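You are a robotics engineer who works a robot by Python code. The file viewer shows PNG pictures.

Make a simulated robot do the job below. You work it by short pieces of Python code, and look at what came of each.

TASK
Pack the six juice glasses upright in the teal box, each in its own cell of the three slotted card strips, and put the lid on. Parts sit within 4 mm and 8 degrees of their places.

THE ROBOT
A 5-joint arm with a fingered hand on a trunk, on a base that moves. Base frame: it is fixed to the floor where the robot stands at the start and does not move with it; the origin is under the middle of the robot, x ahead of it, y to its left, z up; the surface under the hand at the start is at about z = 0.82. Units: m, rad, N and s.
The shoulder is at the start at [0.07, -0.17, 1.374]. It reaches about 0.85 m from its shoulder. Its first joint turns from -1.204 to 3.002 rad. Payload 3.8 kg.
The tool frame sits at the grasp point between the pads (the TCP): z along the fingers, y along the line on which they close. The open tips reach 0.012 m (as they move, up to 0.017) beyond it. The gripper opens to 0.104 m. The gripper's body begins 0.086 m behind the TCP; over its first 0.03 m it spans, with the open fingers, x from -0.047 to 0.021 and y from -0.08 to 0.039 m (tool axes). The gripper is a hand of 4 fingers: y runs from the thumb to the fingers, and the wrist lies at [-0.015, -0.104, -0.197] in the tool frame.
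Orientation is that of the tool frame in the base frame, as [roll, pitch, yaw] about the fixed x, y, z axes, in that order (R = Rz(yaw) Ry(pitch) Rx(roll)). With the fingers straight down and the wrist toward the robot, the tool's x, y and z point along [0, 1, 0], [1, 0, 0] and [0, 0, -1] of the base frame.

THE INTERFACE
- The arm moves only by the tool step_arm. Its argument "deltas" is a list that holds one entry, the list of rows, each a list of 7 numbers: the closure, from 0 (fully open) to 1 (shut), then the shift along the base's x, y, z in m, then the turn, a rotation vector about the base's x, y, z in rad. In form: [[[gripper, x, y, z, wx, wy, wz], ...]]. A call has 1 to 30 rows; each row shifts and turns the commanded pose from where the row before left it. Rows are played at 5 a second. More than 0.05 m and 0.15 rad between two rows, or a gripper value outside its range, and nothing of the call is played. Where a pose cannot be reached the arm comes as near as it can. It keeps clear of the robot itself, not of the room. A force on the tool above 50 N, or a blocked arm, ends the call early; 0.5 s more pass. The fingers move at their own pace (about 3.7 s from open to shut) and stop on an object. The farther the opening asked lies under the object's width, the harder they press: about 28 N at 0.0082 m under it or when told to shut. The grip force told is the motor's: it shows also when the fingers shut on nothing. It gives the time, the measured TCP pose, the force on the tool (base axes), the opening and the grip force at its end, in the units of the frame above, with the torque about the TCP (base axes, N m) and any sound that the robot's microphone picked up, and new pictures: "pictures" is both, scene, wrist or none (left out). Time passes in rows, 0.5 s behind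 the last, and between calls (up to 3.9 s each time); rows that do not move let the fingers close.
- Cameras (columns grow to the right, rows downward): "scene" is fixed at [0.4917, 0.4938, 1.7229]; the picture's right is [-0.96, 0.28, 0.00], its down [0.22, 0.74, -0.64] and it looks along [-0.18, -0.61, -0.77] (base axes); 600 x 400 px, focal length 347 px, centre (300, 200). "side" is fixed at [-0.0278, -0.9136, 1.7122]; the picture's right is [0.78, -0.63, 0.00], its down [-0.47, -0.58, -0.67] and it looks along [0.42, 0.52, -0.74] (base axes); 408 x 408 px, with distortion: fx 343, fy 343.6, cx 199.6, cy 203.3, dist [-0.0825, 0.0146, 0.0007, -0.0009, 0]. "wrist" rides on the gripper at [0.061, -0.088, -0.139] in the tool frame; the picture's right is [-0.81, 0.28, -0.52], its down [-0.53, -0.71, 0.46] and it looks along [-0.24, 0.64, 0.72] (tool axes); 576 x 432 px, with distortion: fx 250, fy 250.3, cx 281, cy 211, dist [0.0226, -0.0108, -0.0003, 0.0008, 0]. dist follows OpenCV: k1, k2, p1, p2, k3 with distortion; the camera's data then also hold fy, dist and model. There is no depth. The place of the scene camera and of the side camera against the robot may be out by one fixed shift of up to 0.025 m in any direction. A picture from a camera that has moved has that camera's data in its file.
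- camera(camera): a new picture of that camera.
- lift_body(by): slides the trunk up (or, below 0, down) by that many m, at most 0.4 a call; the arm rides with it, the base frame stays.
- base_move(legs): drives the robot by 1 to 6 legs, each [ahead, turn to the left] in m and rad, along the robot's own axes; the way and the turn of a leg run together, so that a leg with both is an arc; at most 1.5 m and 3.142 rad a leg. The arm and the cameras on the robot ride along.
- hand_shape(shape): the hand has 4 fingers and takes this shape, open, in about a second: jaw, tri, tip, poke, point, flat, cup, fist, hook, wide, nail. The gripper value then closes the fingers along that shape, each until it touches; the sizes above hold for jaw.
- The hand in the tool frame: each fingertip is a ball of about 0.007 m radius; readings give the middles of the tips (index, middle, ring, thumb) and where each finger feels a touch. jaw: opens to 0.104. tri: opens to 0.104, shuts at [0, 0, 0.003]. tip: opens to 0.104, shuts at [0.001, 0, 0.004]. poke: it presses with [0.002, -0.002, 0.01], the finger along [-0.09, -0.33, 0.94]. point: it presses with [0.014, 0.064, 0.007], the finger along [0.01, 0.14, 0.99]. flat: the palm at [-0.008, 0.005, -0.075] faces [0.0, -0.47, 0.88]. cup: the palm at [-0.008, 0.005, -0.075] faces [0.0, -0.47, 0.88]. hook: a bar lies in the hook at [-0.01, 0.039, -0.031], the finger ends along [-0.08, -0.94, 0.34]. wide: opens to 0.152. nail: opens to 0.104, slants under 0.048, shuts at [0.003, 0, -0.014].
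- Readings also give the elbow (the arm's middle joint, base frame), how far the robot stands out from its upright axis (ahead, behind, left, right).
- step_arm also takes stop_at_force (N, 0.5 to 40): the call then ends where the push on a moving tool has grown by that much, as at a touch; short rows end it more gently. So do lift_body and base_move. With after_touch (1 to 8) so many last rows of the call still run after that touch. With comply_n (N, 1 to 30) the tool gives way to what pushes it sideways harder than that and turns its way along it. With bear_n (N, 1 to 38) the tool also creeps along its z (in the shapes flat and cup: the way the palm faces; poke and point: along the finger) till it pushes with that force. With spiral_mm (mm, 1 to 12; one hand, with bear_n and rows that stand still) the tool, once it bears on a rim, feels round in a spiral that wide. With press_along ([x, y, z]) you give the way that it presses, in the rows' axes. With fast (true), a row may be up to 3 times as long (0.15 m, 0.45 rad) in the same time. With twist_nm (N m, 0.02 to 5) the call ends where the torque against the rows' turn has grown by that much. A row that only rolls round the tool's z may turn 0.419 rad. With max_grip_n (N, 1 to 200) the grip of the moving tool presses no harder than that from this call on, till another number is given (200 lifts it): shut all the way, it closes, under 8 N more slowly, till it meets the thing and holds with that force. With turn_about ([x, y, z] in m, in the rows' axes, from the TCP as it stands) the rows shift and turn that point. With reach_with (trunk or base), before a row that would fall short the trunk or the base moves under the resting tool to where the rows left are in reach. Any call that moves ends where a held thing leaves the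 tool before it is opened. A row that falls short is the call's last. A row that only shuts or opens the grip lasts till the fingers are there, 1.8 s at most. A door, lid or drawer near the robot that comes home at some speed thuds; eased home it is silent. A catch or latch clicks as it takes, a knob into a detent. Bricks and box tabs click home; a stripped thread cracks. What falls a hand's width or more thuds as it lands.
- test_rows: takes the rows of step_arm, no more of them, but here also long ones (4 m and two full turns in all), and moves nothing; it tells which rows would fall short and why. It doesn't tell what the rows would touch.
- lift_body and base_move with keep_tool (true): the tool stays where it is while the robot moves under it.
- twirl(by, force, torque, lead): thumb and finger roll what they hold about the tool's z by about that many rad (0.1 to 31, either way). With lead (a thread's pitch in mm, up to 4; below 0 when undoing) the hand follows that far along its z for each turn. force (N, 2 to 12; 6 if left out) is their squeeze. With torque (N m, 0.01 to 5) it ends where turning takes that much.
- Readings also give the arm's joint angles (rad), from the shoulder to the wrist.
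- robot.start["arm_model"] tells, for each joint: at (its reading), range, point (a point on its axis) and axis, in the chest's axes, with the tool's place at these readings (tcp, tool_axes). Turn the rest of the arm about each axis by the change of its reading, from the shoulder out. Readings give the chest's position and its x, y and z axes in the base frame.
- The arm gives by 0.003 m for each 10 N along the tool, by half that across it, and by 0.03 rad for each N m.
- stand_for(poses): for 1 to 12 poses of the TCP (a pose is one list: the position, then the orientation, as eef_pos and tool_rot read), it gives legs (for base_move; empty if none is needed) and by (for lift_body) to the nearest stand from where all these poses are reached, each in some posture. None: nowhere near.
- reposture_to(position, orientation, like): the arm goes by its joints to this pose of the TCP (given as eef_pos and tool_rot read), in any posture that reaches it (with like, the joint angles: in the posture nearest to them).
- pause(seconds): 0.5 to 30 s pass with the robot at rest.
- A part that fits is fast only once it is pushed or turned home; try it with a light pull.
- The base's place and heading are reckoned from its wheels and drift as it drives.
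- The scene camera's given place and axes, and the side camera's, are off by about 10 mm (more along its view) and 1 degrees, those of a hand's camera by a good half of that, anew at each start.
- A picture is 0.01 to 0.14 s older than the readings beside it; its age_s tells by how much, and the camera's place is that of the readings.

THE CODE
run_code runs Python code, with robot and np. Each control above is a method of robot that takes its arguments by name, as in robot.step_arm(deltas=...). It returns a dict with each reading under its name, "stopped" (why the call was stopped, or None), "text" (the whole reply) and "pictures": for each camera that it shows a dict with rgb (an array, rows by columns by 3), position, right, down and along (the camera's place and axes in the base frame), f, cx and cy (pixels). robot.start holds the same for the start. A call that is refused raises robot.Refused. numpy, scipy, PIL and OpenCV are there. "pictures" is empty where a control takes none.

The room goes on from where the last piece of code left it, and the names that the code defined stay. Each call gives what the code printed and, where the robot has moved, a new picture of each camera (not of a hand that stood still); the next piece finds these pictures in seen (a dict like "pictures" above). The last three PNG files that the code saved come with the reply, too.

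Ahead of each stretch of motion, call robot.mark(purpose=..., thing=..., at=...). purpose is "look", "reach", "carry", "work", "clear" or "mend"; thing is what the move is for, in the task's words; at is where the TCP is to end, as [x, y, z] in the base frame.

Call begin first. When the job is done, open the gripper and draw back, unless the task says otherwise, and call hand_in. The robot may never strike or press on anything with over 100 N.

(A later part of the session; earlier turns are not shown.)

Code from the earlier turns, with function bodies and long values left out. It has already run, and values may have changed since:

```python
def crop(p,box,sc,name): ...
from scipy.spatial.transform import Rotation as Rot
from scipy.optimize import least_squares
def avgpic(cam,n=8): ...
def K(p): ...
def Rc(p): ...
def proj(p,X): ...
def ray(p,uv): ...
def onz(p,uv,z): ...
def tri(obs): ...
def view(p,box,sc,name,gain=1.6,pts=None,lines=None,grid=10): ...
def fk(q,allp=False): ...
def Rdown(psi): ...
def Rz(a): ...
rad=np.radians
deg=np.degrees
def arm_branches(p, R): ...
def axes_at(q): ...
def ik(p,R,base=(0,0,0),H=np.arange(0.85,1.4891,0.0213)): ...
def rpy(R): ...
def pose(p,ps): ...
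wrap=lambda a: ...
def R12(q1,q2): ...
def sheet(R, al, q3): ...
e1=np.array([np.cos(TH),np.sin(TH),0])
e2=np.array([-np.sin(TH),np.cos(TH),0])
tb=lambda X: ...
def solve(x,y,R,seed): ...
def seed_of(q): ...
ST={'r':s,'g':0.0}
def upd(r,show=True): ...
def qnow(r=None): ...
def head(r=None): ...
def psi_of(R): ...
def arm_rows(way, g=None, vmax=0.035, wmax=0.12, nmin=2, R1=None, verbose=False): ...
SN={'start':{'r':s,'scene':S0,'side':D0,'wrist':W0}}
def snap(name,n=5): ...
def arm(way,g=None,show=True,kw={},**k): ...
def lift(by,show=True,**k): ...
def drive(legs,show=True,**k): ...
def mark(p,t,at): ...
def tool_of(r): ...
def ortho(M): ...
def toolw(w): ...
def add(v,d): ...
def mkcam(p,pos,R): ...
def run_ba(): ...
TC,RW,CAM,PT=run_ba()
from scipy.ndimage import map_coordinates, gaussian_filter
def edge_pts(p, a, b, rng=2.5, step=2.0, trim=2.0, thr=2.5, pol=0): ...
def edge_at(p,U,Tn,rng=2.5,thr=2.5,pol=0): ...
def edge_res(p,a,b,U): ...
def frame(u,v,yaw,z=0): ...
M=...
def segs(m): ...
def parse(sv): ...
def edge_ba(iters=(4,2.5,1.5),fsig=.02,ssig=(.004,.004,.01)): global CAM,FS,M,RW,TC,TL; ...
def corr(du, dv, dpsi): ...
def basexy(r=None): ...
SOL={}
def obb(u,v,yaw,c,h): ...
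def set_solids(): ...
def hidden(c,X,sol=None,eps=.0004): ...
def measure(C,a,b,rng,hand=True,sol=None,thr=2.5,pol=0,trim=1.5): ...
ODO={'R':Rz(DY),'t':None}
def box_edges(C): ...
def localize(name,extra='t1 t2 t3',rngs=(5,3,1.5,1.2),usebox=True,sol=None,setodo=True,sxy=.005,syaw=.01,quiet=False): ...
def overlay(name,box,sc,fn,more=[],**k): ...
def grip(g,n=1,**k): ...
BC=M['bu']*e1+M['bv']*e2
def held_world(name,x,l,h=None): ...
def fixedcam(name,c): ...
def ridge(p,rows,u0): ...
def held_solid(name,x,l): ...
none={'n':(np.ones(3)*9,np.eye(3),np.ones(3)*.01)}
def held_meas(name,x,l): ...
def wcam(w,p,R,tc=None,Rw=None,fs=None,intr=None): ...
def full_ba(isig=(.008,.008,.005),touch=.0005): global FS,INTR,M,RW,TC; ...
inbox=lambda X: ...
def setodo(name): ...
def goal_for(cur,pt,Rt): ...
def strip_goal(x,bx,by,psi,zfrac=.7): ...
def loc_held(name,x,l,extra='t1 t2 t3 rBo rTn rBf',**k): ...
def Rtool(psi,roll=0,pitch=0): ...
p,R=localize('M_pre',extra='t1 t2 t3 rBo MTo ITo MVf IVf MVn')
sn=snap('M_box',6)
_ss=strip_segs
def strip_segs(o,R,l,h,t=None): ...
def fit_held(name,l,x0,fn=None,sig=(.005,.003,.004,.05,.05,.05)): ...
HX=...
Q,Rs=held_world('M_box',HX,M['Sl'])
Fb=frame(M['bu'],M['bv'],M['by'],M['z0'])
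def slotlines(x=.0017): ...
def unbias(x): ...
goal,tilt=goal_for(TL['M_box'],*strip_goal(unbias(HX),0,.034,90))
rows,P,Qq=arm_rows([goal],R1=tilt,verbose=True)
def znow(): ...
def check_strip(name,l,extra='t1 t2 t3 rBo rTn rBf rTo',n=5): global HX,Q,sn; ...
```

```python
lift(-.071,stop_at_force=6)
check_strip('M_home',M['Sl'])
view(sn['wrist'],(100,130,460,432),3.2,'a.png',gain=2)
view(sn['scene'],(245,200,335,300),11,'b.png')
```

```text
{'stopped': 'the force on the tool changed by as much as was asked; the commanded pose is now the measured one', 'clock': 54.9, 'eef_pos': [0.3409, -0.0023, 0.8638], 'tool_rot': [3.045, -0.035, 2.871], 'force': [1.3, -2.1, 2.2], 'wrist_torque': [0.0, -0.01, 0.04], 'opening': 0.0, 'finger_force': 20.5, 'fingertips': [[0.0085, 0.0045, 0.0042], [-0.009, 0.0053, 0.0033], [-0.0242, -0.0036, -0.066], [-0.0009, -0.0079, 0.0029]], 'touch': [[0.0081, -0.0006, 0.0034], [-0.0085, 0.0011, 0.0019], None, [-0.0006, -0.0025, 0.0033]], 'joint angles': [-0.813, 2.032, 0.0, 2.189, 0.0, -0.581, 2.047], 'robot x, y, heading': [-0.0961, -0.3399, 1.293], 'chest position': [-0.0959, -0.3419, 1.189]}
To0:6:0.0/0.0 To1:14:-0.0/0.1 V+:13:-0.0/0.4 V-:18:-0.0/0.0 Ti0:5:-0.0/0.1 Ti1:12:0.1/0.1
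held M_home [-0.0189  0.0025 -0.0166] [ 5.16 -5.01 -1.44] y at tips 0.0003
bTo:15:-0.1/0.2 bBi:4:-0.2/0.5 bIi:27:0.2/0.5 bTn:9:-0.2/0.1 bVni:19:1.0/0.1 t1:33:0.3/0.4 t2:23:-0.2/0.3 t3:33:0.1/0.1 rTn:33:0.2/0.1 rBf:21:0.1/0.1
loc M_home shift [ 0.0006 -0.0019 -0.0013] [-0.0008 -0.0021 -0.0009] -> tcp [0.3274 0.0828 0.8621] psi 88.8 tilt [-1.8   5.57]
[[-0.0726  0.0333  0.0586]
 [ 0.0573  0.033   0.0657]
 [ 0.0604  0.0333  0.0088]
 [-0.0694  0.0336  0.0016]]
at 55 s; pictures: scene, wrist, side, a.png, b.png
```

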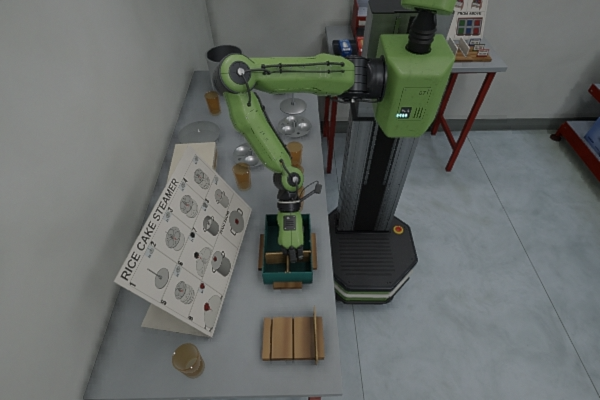

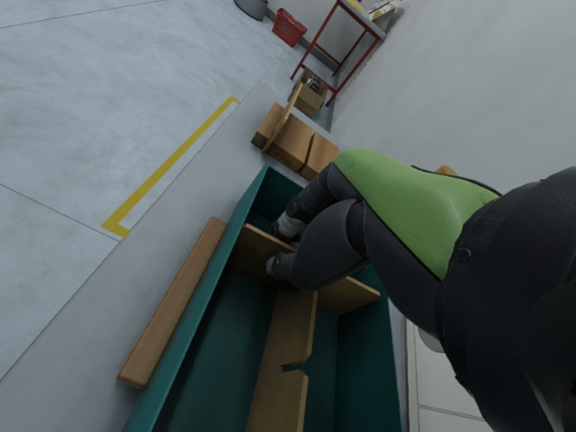

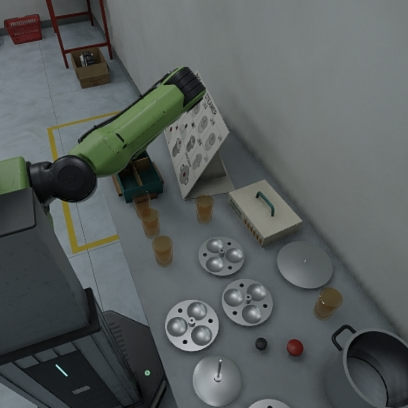

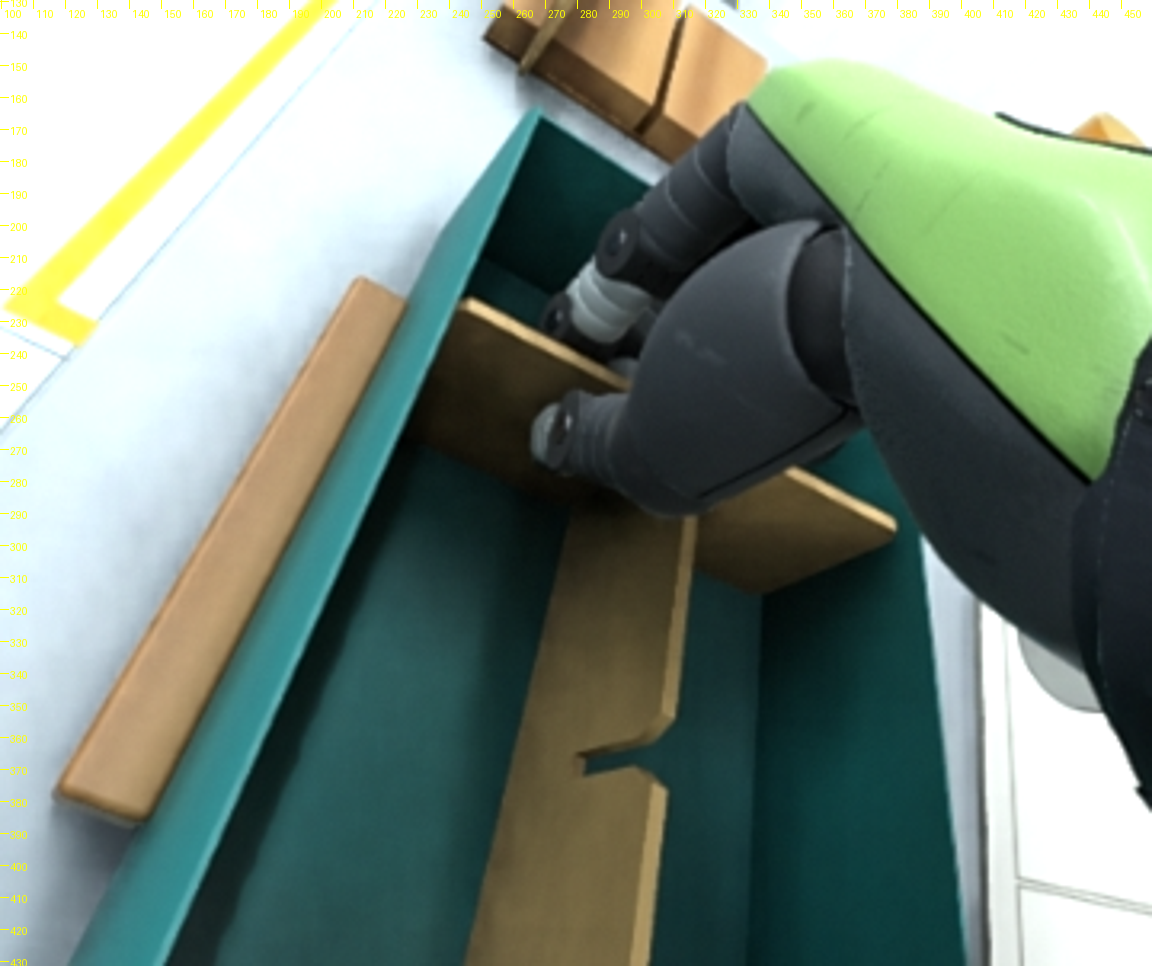

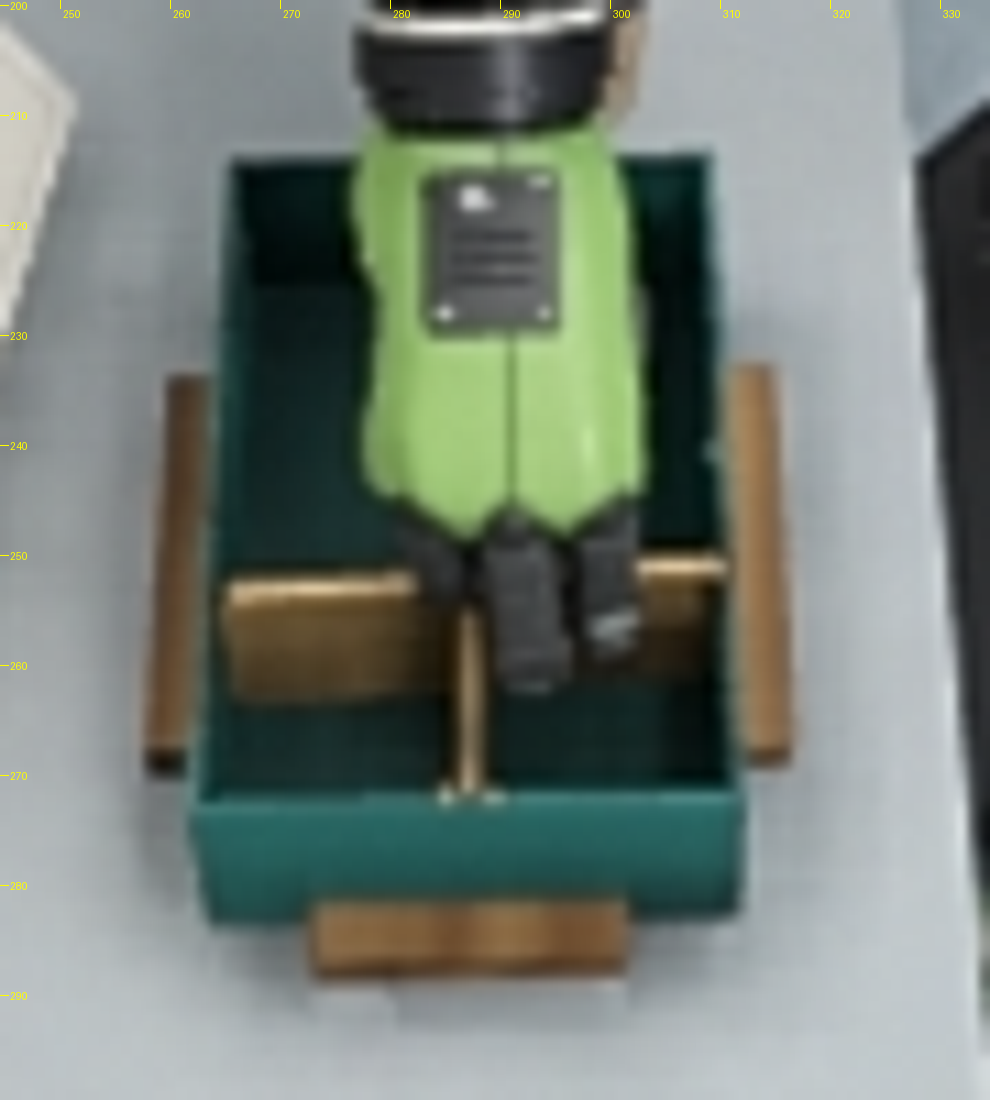

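```python
mark('clear','first short slotted card strip',BC+.034*e2-.026*e1+[0,0,.94])
grip(.68); lift(.07,show=False); sn=snap('M_out',6)
SOL['Mb']=obb(M['bu'],M['bv'],M['by'],(0,.0337,.031),(M['Sl'],M['st'],.029))
p,R=localize('M_out',extra='t1 t2 t3 rTn rBf')
def gridlines(ys=(.0337,)): 
    Fb=frame(M['bu'],M['bv'],M['by'],M['z0']); return [[Fb(0,-.095,.0605),Fb(0,.095,.0605)]]+[[Fb(-.062,y,.0605),Fb(.062,y,.0605)] for y in ys]
overlay('M_out',(130,150,400,400),4.2,'a.png',more=gridlines(),gain=2)
view(fixedcam('M_out','scene'),(245,200,335,300),11,'b.png',lines=gridlines())
sd=seed_of(qnow())
for x in(.34,.36,.38,.40): print(solve(x,-.278,Rdown(rad(91))@Rot.from_rotvec([rad(-4),0,0]).as_matrix(),np.array([-.8,1.7])))
```

```text
{'stopped': None, 'clock': 56.3, 'eef_pos': [0.3411, -0.0022, 0.8634], 'tool_rot': [3.047, -0.036, 2.871], 'force': [0.7, 0.5, -0.4], 'mean force': [0.42, -0.54, 1.12], 'wrist_torque': [0.01, -0.03, -0.01], 'opening': 0.0321, 'finger_force': 0.0, 'fingertips': [[0.0084, 0.0239, 0.0041], [-0.0089, 0.0235, 0.0046], [-0.0247, -0.0071, -0.0562], [0.0001, -0.0255, 0.003]], 'joint angles': [-0.813, 2.028, 0.0, 2.189, 0.0, -0.581, 2.046], "joints allow a turn about the tool's z of": [0.0, -0.524], 'robot x, y, heading': [-0.0961, -0.3399, 1.293], 'chest position': [-0.0969, -0.3423, 1.1907]}
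bTo:17:-0.1/0.2 bBi:6:-0.2/0.3 bIi:31:0.0/0.2 bTn:13:-0.0/0.1 bVni:13:0.2/0.0 t1:28:0.3/0.5 t2:19:-0.1/0.1 t3:36:-0.1/0.3 rTn:30:0.0/0.1 rBf:22:0.1/0.1
loc M_out shift [0.0002 0.0012 0.0003] [-0.001  -0.0002  0.0027] -> tcp [0.3275 0.0824 0.9327] psi 88.93 tilt [-1.99  5.41]
(array([ 0.34  , -0.278 , -0.3682]), array([-0.9989,  2.1386,  1.9262,  0.5359,  0.7695]), array([-0.7693,  1.9262]), np.float64(1.212051015109239e-10))
(array([ 0.36  , -0.278 , -0.3463]), array([-0.9433,  2.1748,  1.9026,  0.5903,  0.8283]), array([-0.8281,  1.9026]), np.float64(1.289793272185591e-09))
(array([ 0.38 , -0.278, -0.32 ]), array([-0.881 ,  2.2118,  1.876 ,  0.6533,  0.891 ]), array([-0.8908,  1.876 ]), np.float64(1.6253785539710464e-08))
(array([ 0.4   , -0.278 , -0.2872]), array([-0.8077,  2.2506,  1.8451,  0.7292,  0.9607]), array([-0.9604,  1.8451]), np.float64(4.760636329592671e-13))
at 58 s; pictures: scene, wrist, side, a.png, b.png
```

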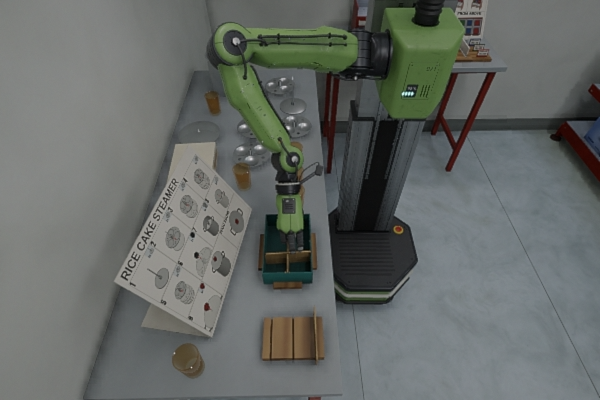

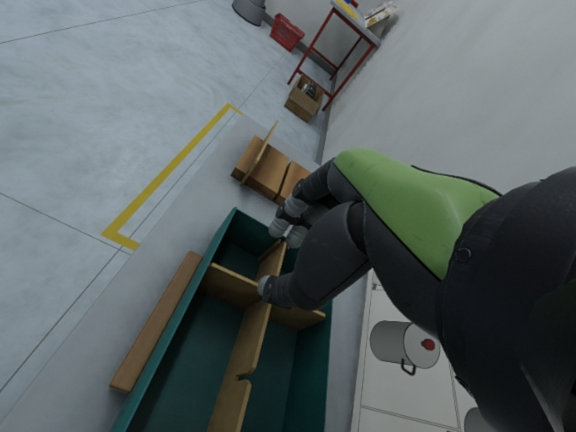

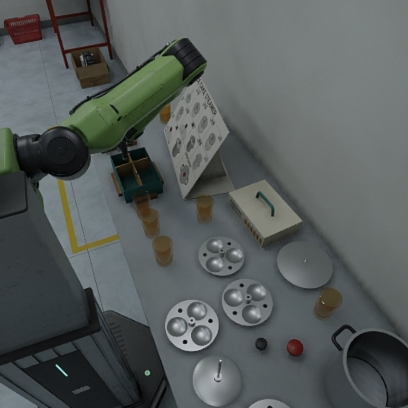

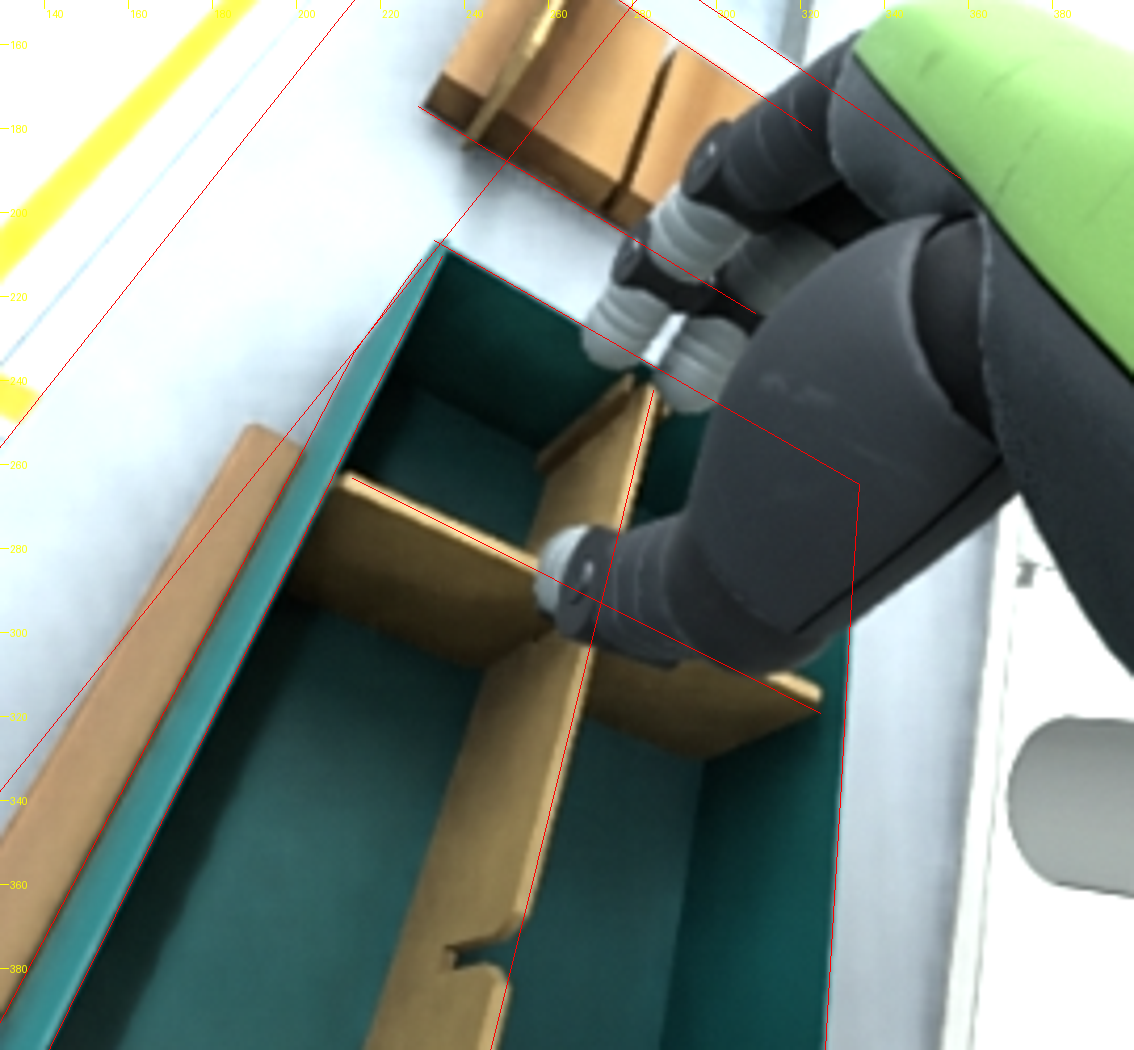

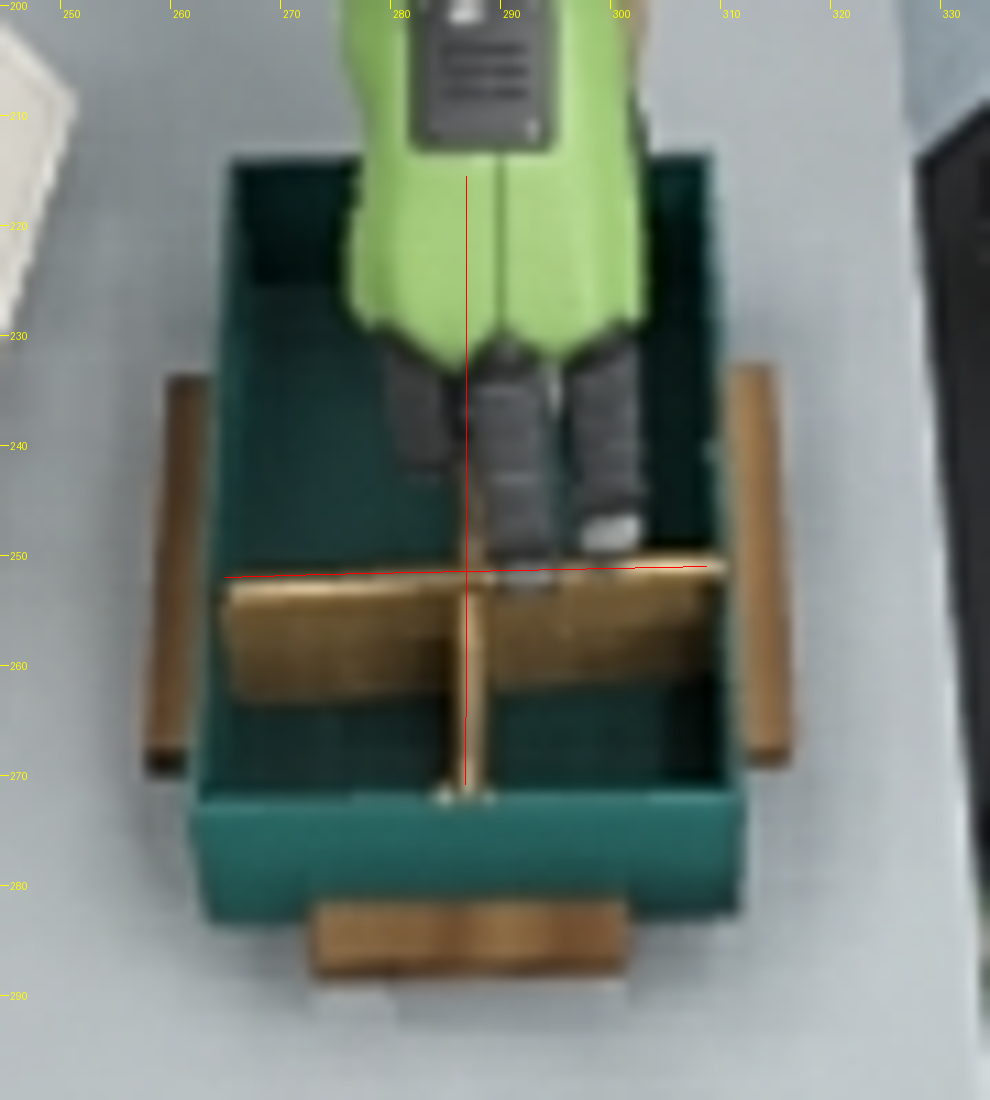

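```python
BOX0=(M['bu'],M['bv'],M['by'])
def update_box(name):
    m0={**M,'bu':BOX0[0],'bv':BOX0[1],'by':BOX0[2]}; Sa=segs(m0); C0=fixedcam('start','scene'); C1=fixedcam(name,'scene'); ED=[]
    for k,t0,t1 in parse('bTf:0:.15 bTf:.8:1 bTo:0:.3 bTi:0:.3 bBn:0:.18 bBn:.82:1 bVno bVni'):
        a,b=Sa[k]; a,b=a+(b-a)*t0,a+(b-a)*t1; U0=edge_pts(C0,a,b,rng=1.5,step=1,trim=1.5); U1=edge_pts(C1,a,b,rng=1.5,step=1,trim=1.5)
        if len(U0) and len(U1): ED.append((k,np.median(edge_res(C0,a,b,U0)),U1))
    f=lambda x:np.r_[[(np.median(edge_res(C1,*segs({**M,'bu':BOX0[0]+x[0],'bv':BOX0[1]+x[1],'by':BOX0[2]+x[2]})[k],U))-b)/.1 for k,b,U in ED],x/[.003,.003,.02]]
    r=least_squares(f,np.zeros(3),loss='soft_l1',x_scale=.002); print('box shift',r.x,r.fun.round(1))
    M['bu'],M['bv'],M['by']=np.array(BOX0)+r.x; set_solids()
update_box('M_out'); p,R=localize('M_out',extra='t1 t2 t3 rTn rBf')
mark('reach','second short slotted card strip',M['Iu']*e1+(M['Iv']-.025)*e2+[0,0,.865])
drive([(.274,0)],show=False); sn=snap('I_hi',5)
p,R=localize('I_hi',extra='t1 t2 t3 rBi rTn rTo',usebox=False,rngs=(8,5,3,1.5,1.2))
goal,tilt=goal_for((p,R),(M['Iu']+.0003)*e1+(M['Iv']-.025)*e2,Rtool(180,-4.7)); print(goal,deg(tilt))
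rows,P,Qq=arm_rows([goal],R1=tilt,verbose=True); print(robot.test_rows(deltas=[rows])['text'][:100])
overlay('I_hi',(60,130,460,432),3,'a.png')
```

```text
box shift [-0.0007  0.0004  0.0064] [-0.2 -0.6 -1.5  1.8  0.   1.5 -1.4  1.7 -0.2  0.1  0.3]
bTo:16:-0.0/0.3 bBi:4:-0.3/0.7 bIi:30:0.4/0.6 bTn:15:-0.0/0.3 bVni:8:1.4/0.1 t1:26:0.2/0.3 t2:19:-0.1/0.1 t3:36:-0.0/0.3 rTn:30:0.1/0.1 rBf:22:0.0/0.1
loc M_out shift [-0.0002  0.0004 -0.0001] [-0.0007 -0.0008 -0.0016] -> tcp [0.3274 0.0828 0.9322] psi 88.84 tilt [-1.96  5.44]
t1:30:-0.0/0.0 t2:24:0.1/0.2 rTn:34:-0.1/0.2
loc I_hi shift [0.0032 0.008  0.0004] [ 0.0003 -0.0003  0.0047] -> tcp [0.3406 0.3639 0.933 ] psi 88.86 tilt [-1.98  5.35]
(np.float64(0.36381900004876955), np.float64(-0.2698896158738598), np.float64(91.73201291302271)) [-4.6815  0.002  -0.    ]
rows 18 end [ 0.3638 -0.2699 -0.3329] [-0.9096  2.1911  1.9182  0.6084  0.8507] z range 0.9147 0.9342 0.9289
every row is in reach
fingertips at the last pose, as now bent (base frame): [[0.317, 0.192, 0.926],
at 60 s; pictures: scene, wrist, side, a.png
```

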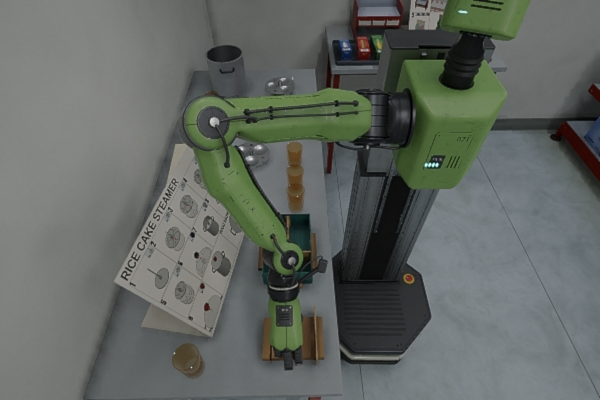

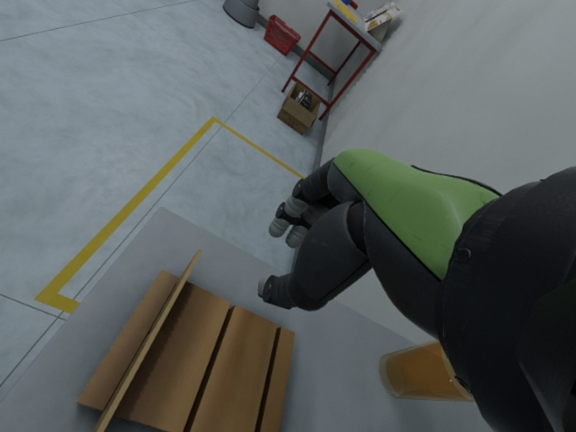

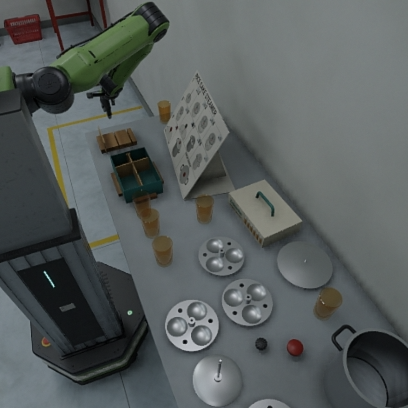

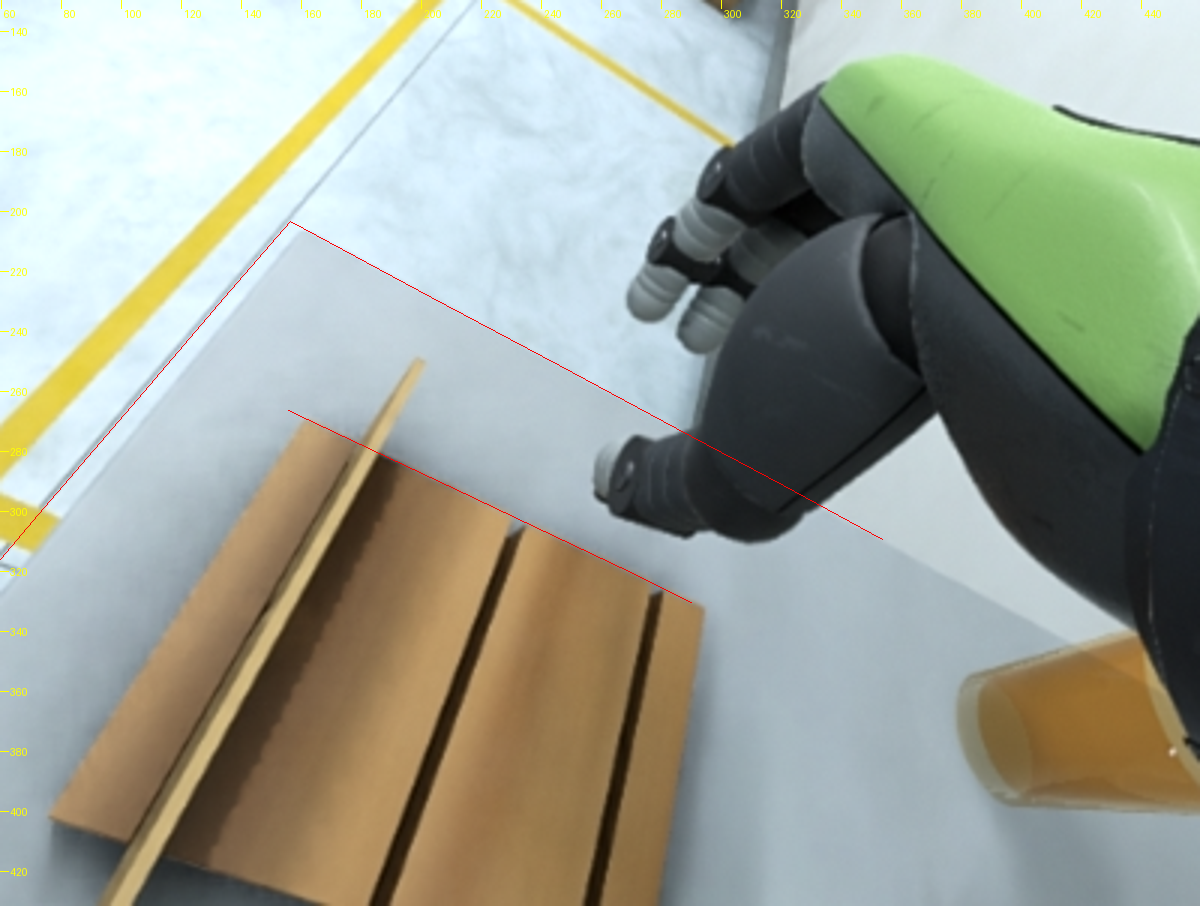

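```python
M['bu'],M['bv'],M['by']=np.array(BOX0)+[-.0011,.0004,.001]; set_solids()
ODO['t']=ODO['t']-.006*e1
p,R=localize('I_hi',extra='t1 t2 rTi rTn rTo rTf ITo',usebox=False,rngs=(3,2,1.5,1.2))
goal,tilt=goal_for((p,R),(M['Iu']+.0003)*e1+(M['Iv']-.025)*e2,Rtool(180,-4.7)); print(goal,deg(tilt))
arm([goal],R1=tilt,show=False); sn=snap('I_pre',5)
p,R=localize('I_pre',extra='t1 t2 t3 rBo rTf rTn ITo IVf IVn')
overlay('I_pre',(0,100,400,432),3,'a.png')
```

```text
t1:33:0.3/0.2 t2:25:0.1/0.2 rTi:40:0.0/0.1 rTn:36:-0.0/0.1 rTo:29:0.0/0.1 rTf:11:-0.4/0.3 ITo:20:1.4/0.1
loc I_hi shift [ 0.0003  0.0003 -0.0004] [ 0.0002 -0.0018 -0.0018] -> tcp [0.335  0.3642 0.9323] psi 88.76 tilt [-1.88  5.38]
(np.float64(0.3636316512174253), np.float64(-0.2756916521619937), np.float64(91.82653532619291)) [-4.6588  0.0861 -0.    ]
chest-frame tcp [ 0.3641 -0.2765 -0.3375] psi 91.5 tilt [0.03 4.77] err mm [ 0.4 -0.8 -0.1] None
bTi:17:0.5/0.1 bBn:4:0.1/0.1 bIn:22:-0.1/0.1 bVni:14:0.3/0.2 t1:19:0.1/0.1 t2:17:0.0/0.2 t3:30:0.1/0.1 rTf:25:0.2/0.3 rTn:20:-0.2/0.3 ITo:15:-0.1/0.1 IVf:11:-0.6/0.1 IVn:13:0.2/0.1
loc I_pre shift [ 0.0027 -0.0012 -0.0003] [-0.0012 -0.0009  0.0035] -> tcp [0.2853 0.2809 0.9235] psi 180.08 tilt [-4.78  0.1 ]
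at 64 s; pictures: scene, wrist, side, a.png
```

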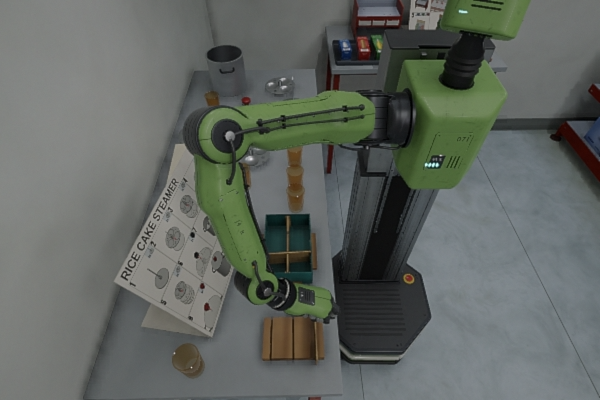

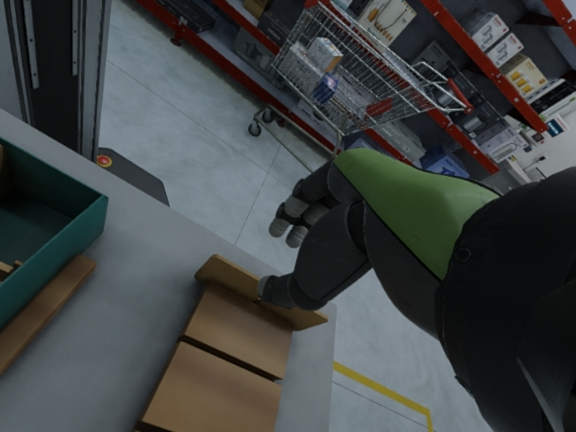

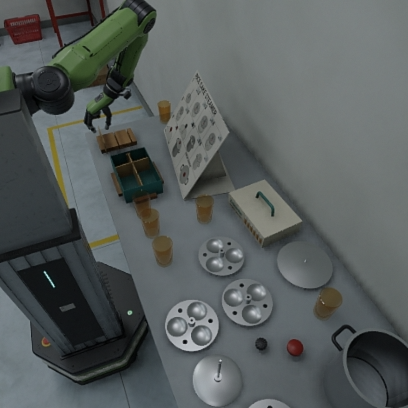

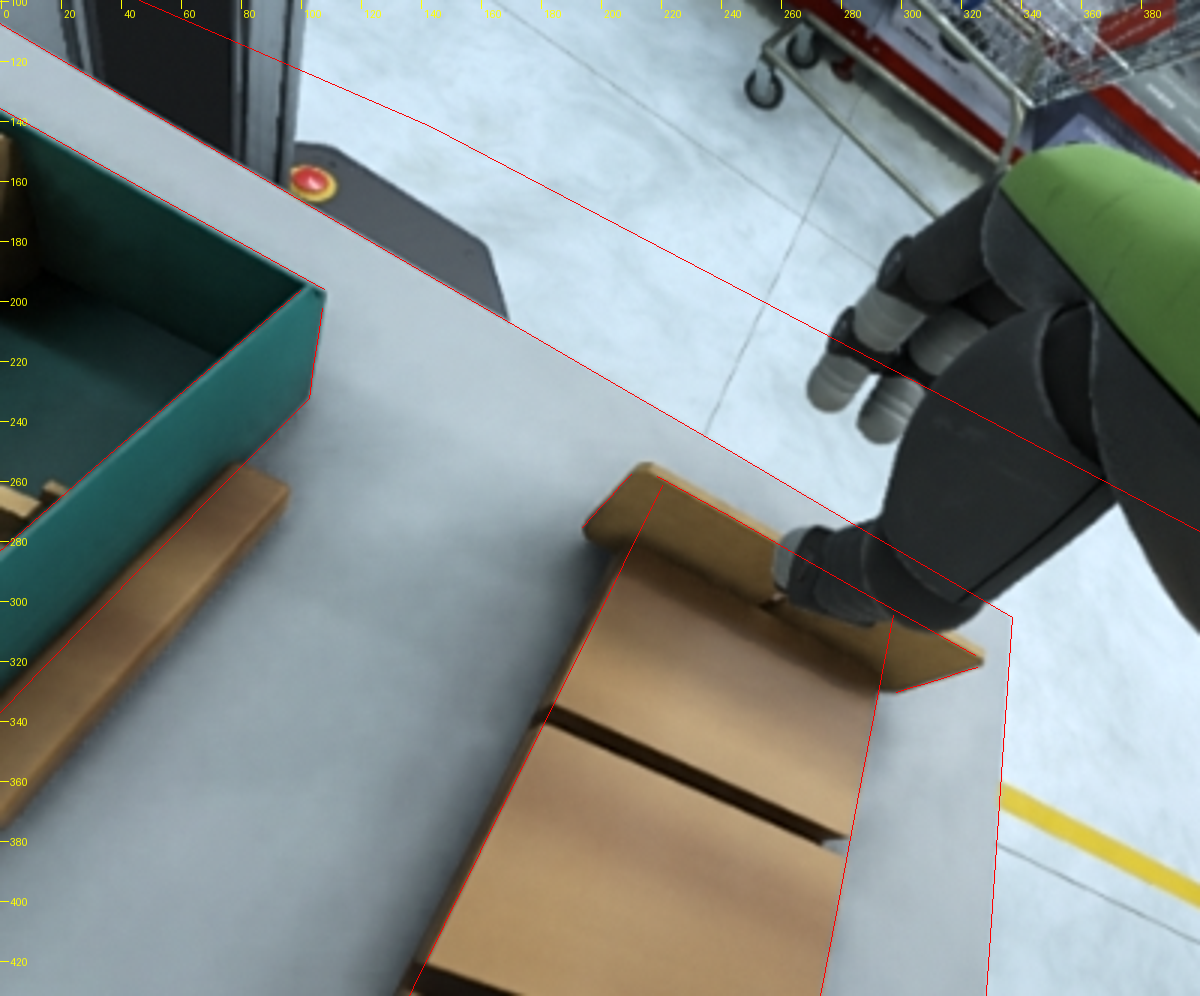

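```python
lift(.8665-tb(p)[2],show=False)
grip(1.0,max_grip_n=15); snap('I_grip',3)
assert sum(t is not None for t in ST['r']['touch'])==3
SOL.pop('I')
mark('carry','second short slotted card strip',BC-.0337*e2-.026*e1+[0,0,.865])
lift(.095,show=False)
drive([(-.322,0)]); HX=np.array([-.026,.0015,-.013,.08,-.02,0])
check_strip('I_box',M['Sl'],extra='t1 t2 t3 rBf')
fit_held('I_box',M['Sl'],HX,fn='b.png')
goal,tilt=goal_for(TL['I_box'],*strip_goal(unbias(HX),.0013,-.0333,90)); print(goal,deg(tilt))
rows,P,Qq=arm_rows([goal],R1=tilt,verbose=True); print(robot.test_rows(deltas=[rows])['text'][:100])
overlay('I_box',(60,130,460,432),3,'a.png')
```

```text
{'stopped': None, 'clock': 66.6, 'eef_pos': [0.3473, 0.1938, 0.8667], 'tool_rot': [3.057, 0.001, -1.83], 'force': [0.2, 0.1, -0.1], 'mean force': [0.15, 0.04, 0.02], 'wrist_torque': [-0.01, -0.01, -0.03], 'opening': 0.0013, 'finger_force': 15.1, 'fingertips': [[0.0078, 0.0042, 0.004], [-0.0082, 0.0055, 0.0023], [-0.0254, -0.0071, -0.058], [-0.0001, -0.0091, 0.0023]], 'touch': [[0.0081, -0.0006, 0.0042], [-0.009, -0.0006, 0.0034], None, [0.0002, -0.0044, 0.0028]], 'joint angles': [-0.92, 2.18, 0.0, 1.897, 0.0, 0.621, 0.841], "joints allow a turn about the tool's z of": [0.0, 0.0], 'robot x, y, heading': [-0.0216, -0.0801, 1.286], 'chest position': [-0.0205, -0.0781, 1.2035]}
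{'stopped': None, 'clock': 70.8, 'eef_pos': [0.2581, -0.1073, 0.9627], 'tool_rot': [3.057, -0.003, -1.826], 'force': [0.5, 0.2, 0.9], 'wrist_torque': [0.01, -0.01, 0.03], 'opening': 0.0004, 'finger_force': 15.0, 'fingertips': [[0.0078, 0.0037, 0.0034], [-0.0087, 0.0041, 0.0032], [-0.0244, -0.0047, -0.0664], [-0.0001, -0.0091, 0.0023]], 'touch': [[0.0081, -0.0009, 0.0038], [-0.0075, -0.0008, 0.003], None, [-0.0002, -0.004, 0.0028]], 'joint angles': [-0.922, 2.183, 0.0, 1.894, 0.0, 0.628, 0.843], 'robot x, y, heading': [-0.1096, -0.3778, 1.285], 'chest position': [-0.1089, -0.3784, 1.2973]}
To0:9:0.1/0.0 To1:10:0.1/0.0 B1:18:0.0/0.1 V+:15:0.1/0.1 V-:18:-0.0/0.1 Ti0:7:-0.1/0.0 Ti1:9:-0.2/0.0
held I_box [-0.0256  0.0016 -0.0126] [ 3.41 -1.46 -1.12] y at tips 0.0001
bTi:34:0.3/0.4 bTn:10:-0.1/0.1 bBf:4:0.2/0.1 bIf:23:-0.2/0.1 bVfi:10:-0.5/0.1 t1:37:0.1/0.1 t2:2:0.1/0.1 t3:25:0.1/0.1 rBf:9:-0.1/0.1
loc I_box shift [-0.0013 -0.006  -0.0015] [-0.0002 -0.0006  0.0017] -> tcp [ 0.2749 -0.0378  0.9609] psi 180.3 tilt [-4.81 -0.26]
[[-0.0782 -0.1275  0.156 ]
 [-0.0807  0.0025  0.1589]
 [-0.0821  0.0038  0.1019]
 [-0.0796 -0.1262  0.099 ]]
To0:9:0.1/0.0 To1:10:0.1/0.0 B1:18:0.0/0.1 V+:15:0.1/0.1 V-:18:-0.0/0.1 Ti0:7:-0.1/0.0 Ti1:9:-0.2/0.0
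held I_box [-0.0256  0.0016 -0.0126] [ 3.41 -1.45 -1.13] y at tips 0.0001
(np.float64(0.42064744531331705), np.float64(-0.32921735258657014), np.float64(0.3854383506127231)) [-3.3779  1.5305 -0.    ]
rows 18 end [ 0.4206 -0.3292 -0.3506] [-0.856   1.95    2.2077 -0.6095  1.9617] z range 0.9322 0.9605 0.9467
every row is in reach
fingertips at the last pose, as now bent (base frame): [[0.318, -0.061, 0.944]
at 71 s; pictures: scene, wrist, side, b.png, a.png
```

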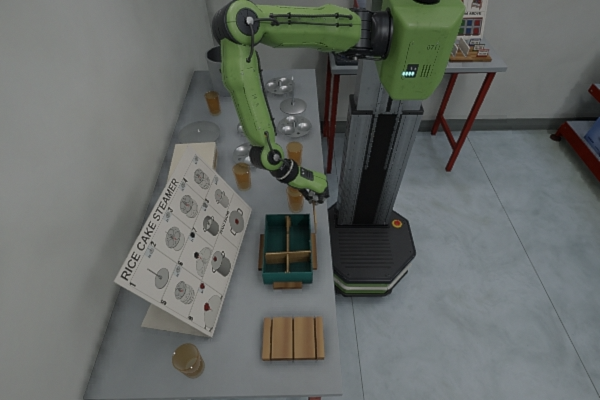

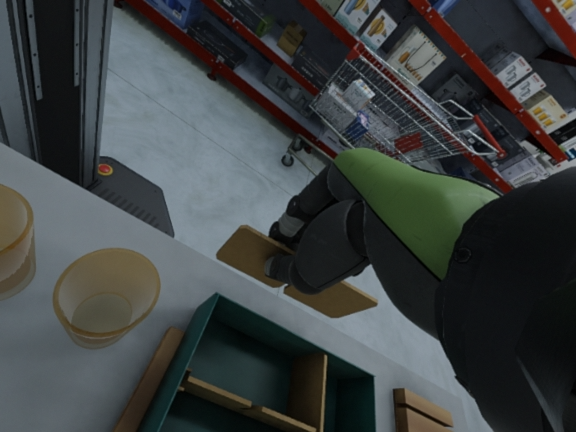

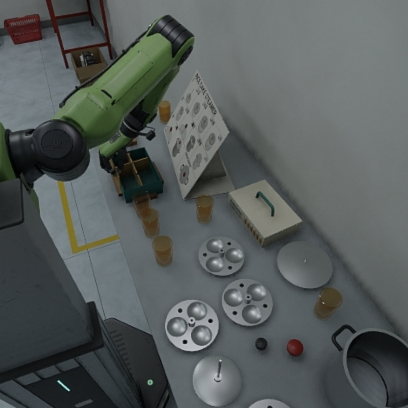

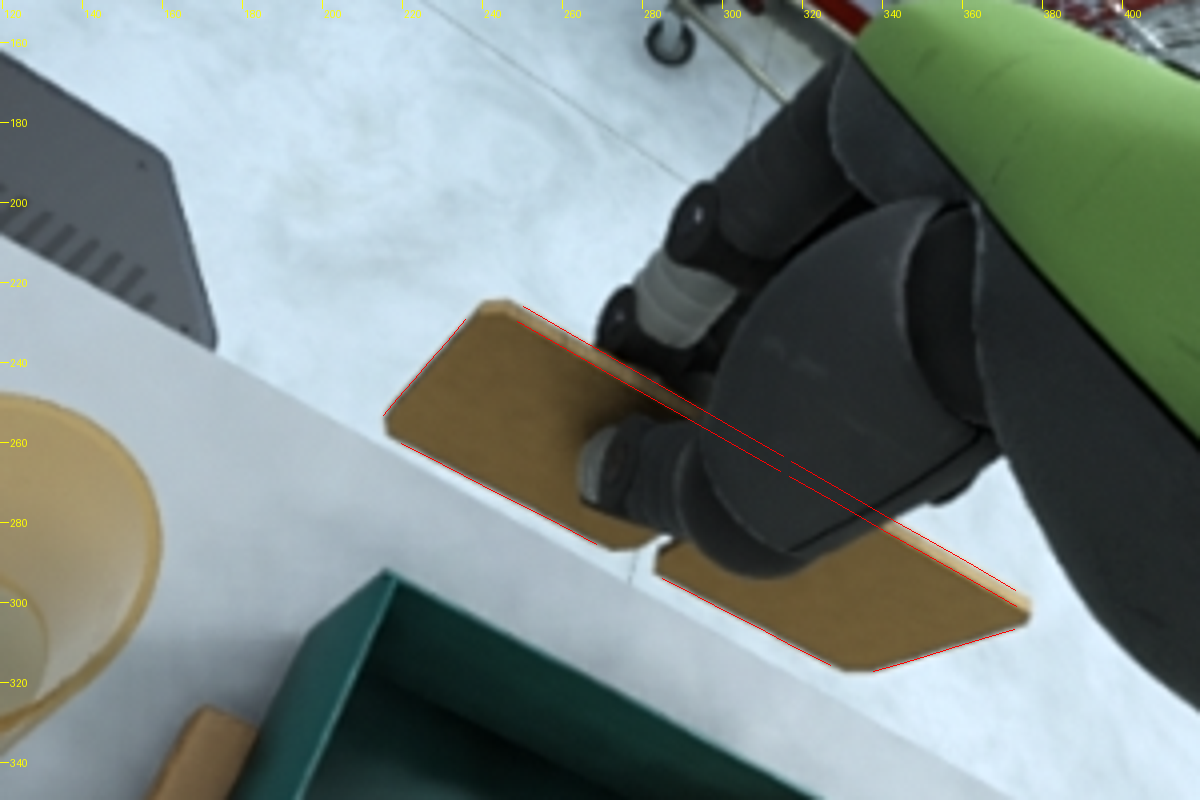

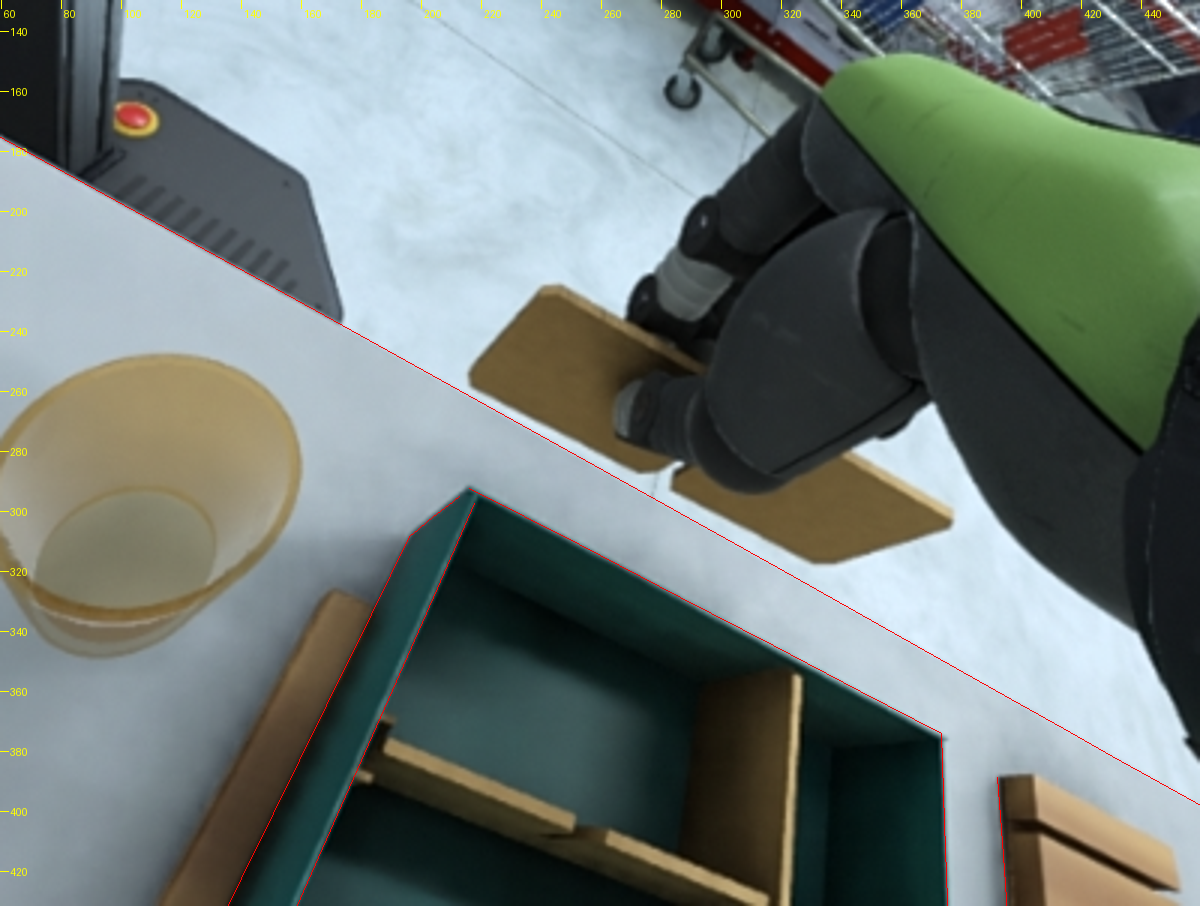

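```python
arm([goal],R1=tilt,show=False)
b=check_strip('I_over',M['Sl'],extra='t1 t2 t3 rBf rTn')
view(fixedcam('I_over','scene'),(245,200,335,300),11,'b.png',pts=Q)
overlay('I_over',(100,130,460,432),3.2,'a.png',more=slotlines(-.0017)+[np.r_[Q,Q[:1]]],gain=2)
```

```text
chest-frame tcp [ 0.4205 -0.3295 -0.3502] psi 0.65 tilt [3.64 1.63] err mm [-0.2 -0.3  0.4] None
To0:9:-0.0/0.0 To1:10:0.0/0.0 B0:4:0.1/0.1 B1:18:-0.1/0.1 V+:16:0.0/0.1 V-:18:-0.0/0.2 Ti0:8:-0.0/0.0 Ti1:9:0.0/0.0
held I_over [-0.025   0.0013 -0.0145] [ 6.14 -1.23 -0.93] y at tips -0.001
bTo:19:-0.6/0.1 bBi:11:0.1/0.1 bIi:40:0.2/0.1 bTn:17:-0.0/0.1 bBf:6:0.2/0.2 bIf:40:-0.2/0.1 bVni:12:0.1/0.0 bVfo:11:0.2/0.2 t1:9:1.4/0.2 t2:18:-0.1/0.2 t3:34:0.2/0.5 rBf:28:-0.1/0.1 rTn:35:0.1/0.2
loc I_over shift [-0.0002 -0.0004  0.0002] [-0.0011 -0.0011  0.0011] -> tcp [0.3286 0.0183 0.9466] psi 89.43 tilt [-1.58  3.69]
[[-0.0646 -0.0324  0.1449]
 [ 0.0654 -0.0321  0.144 ]
 [ 0.065  -0.0346  0.087 ]
 [-0.065  -0.0349  0.0879]]
at 75 s; pictures: scene, wrist, side, b.png, a.png
```

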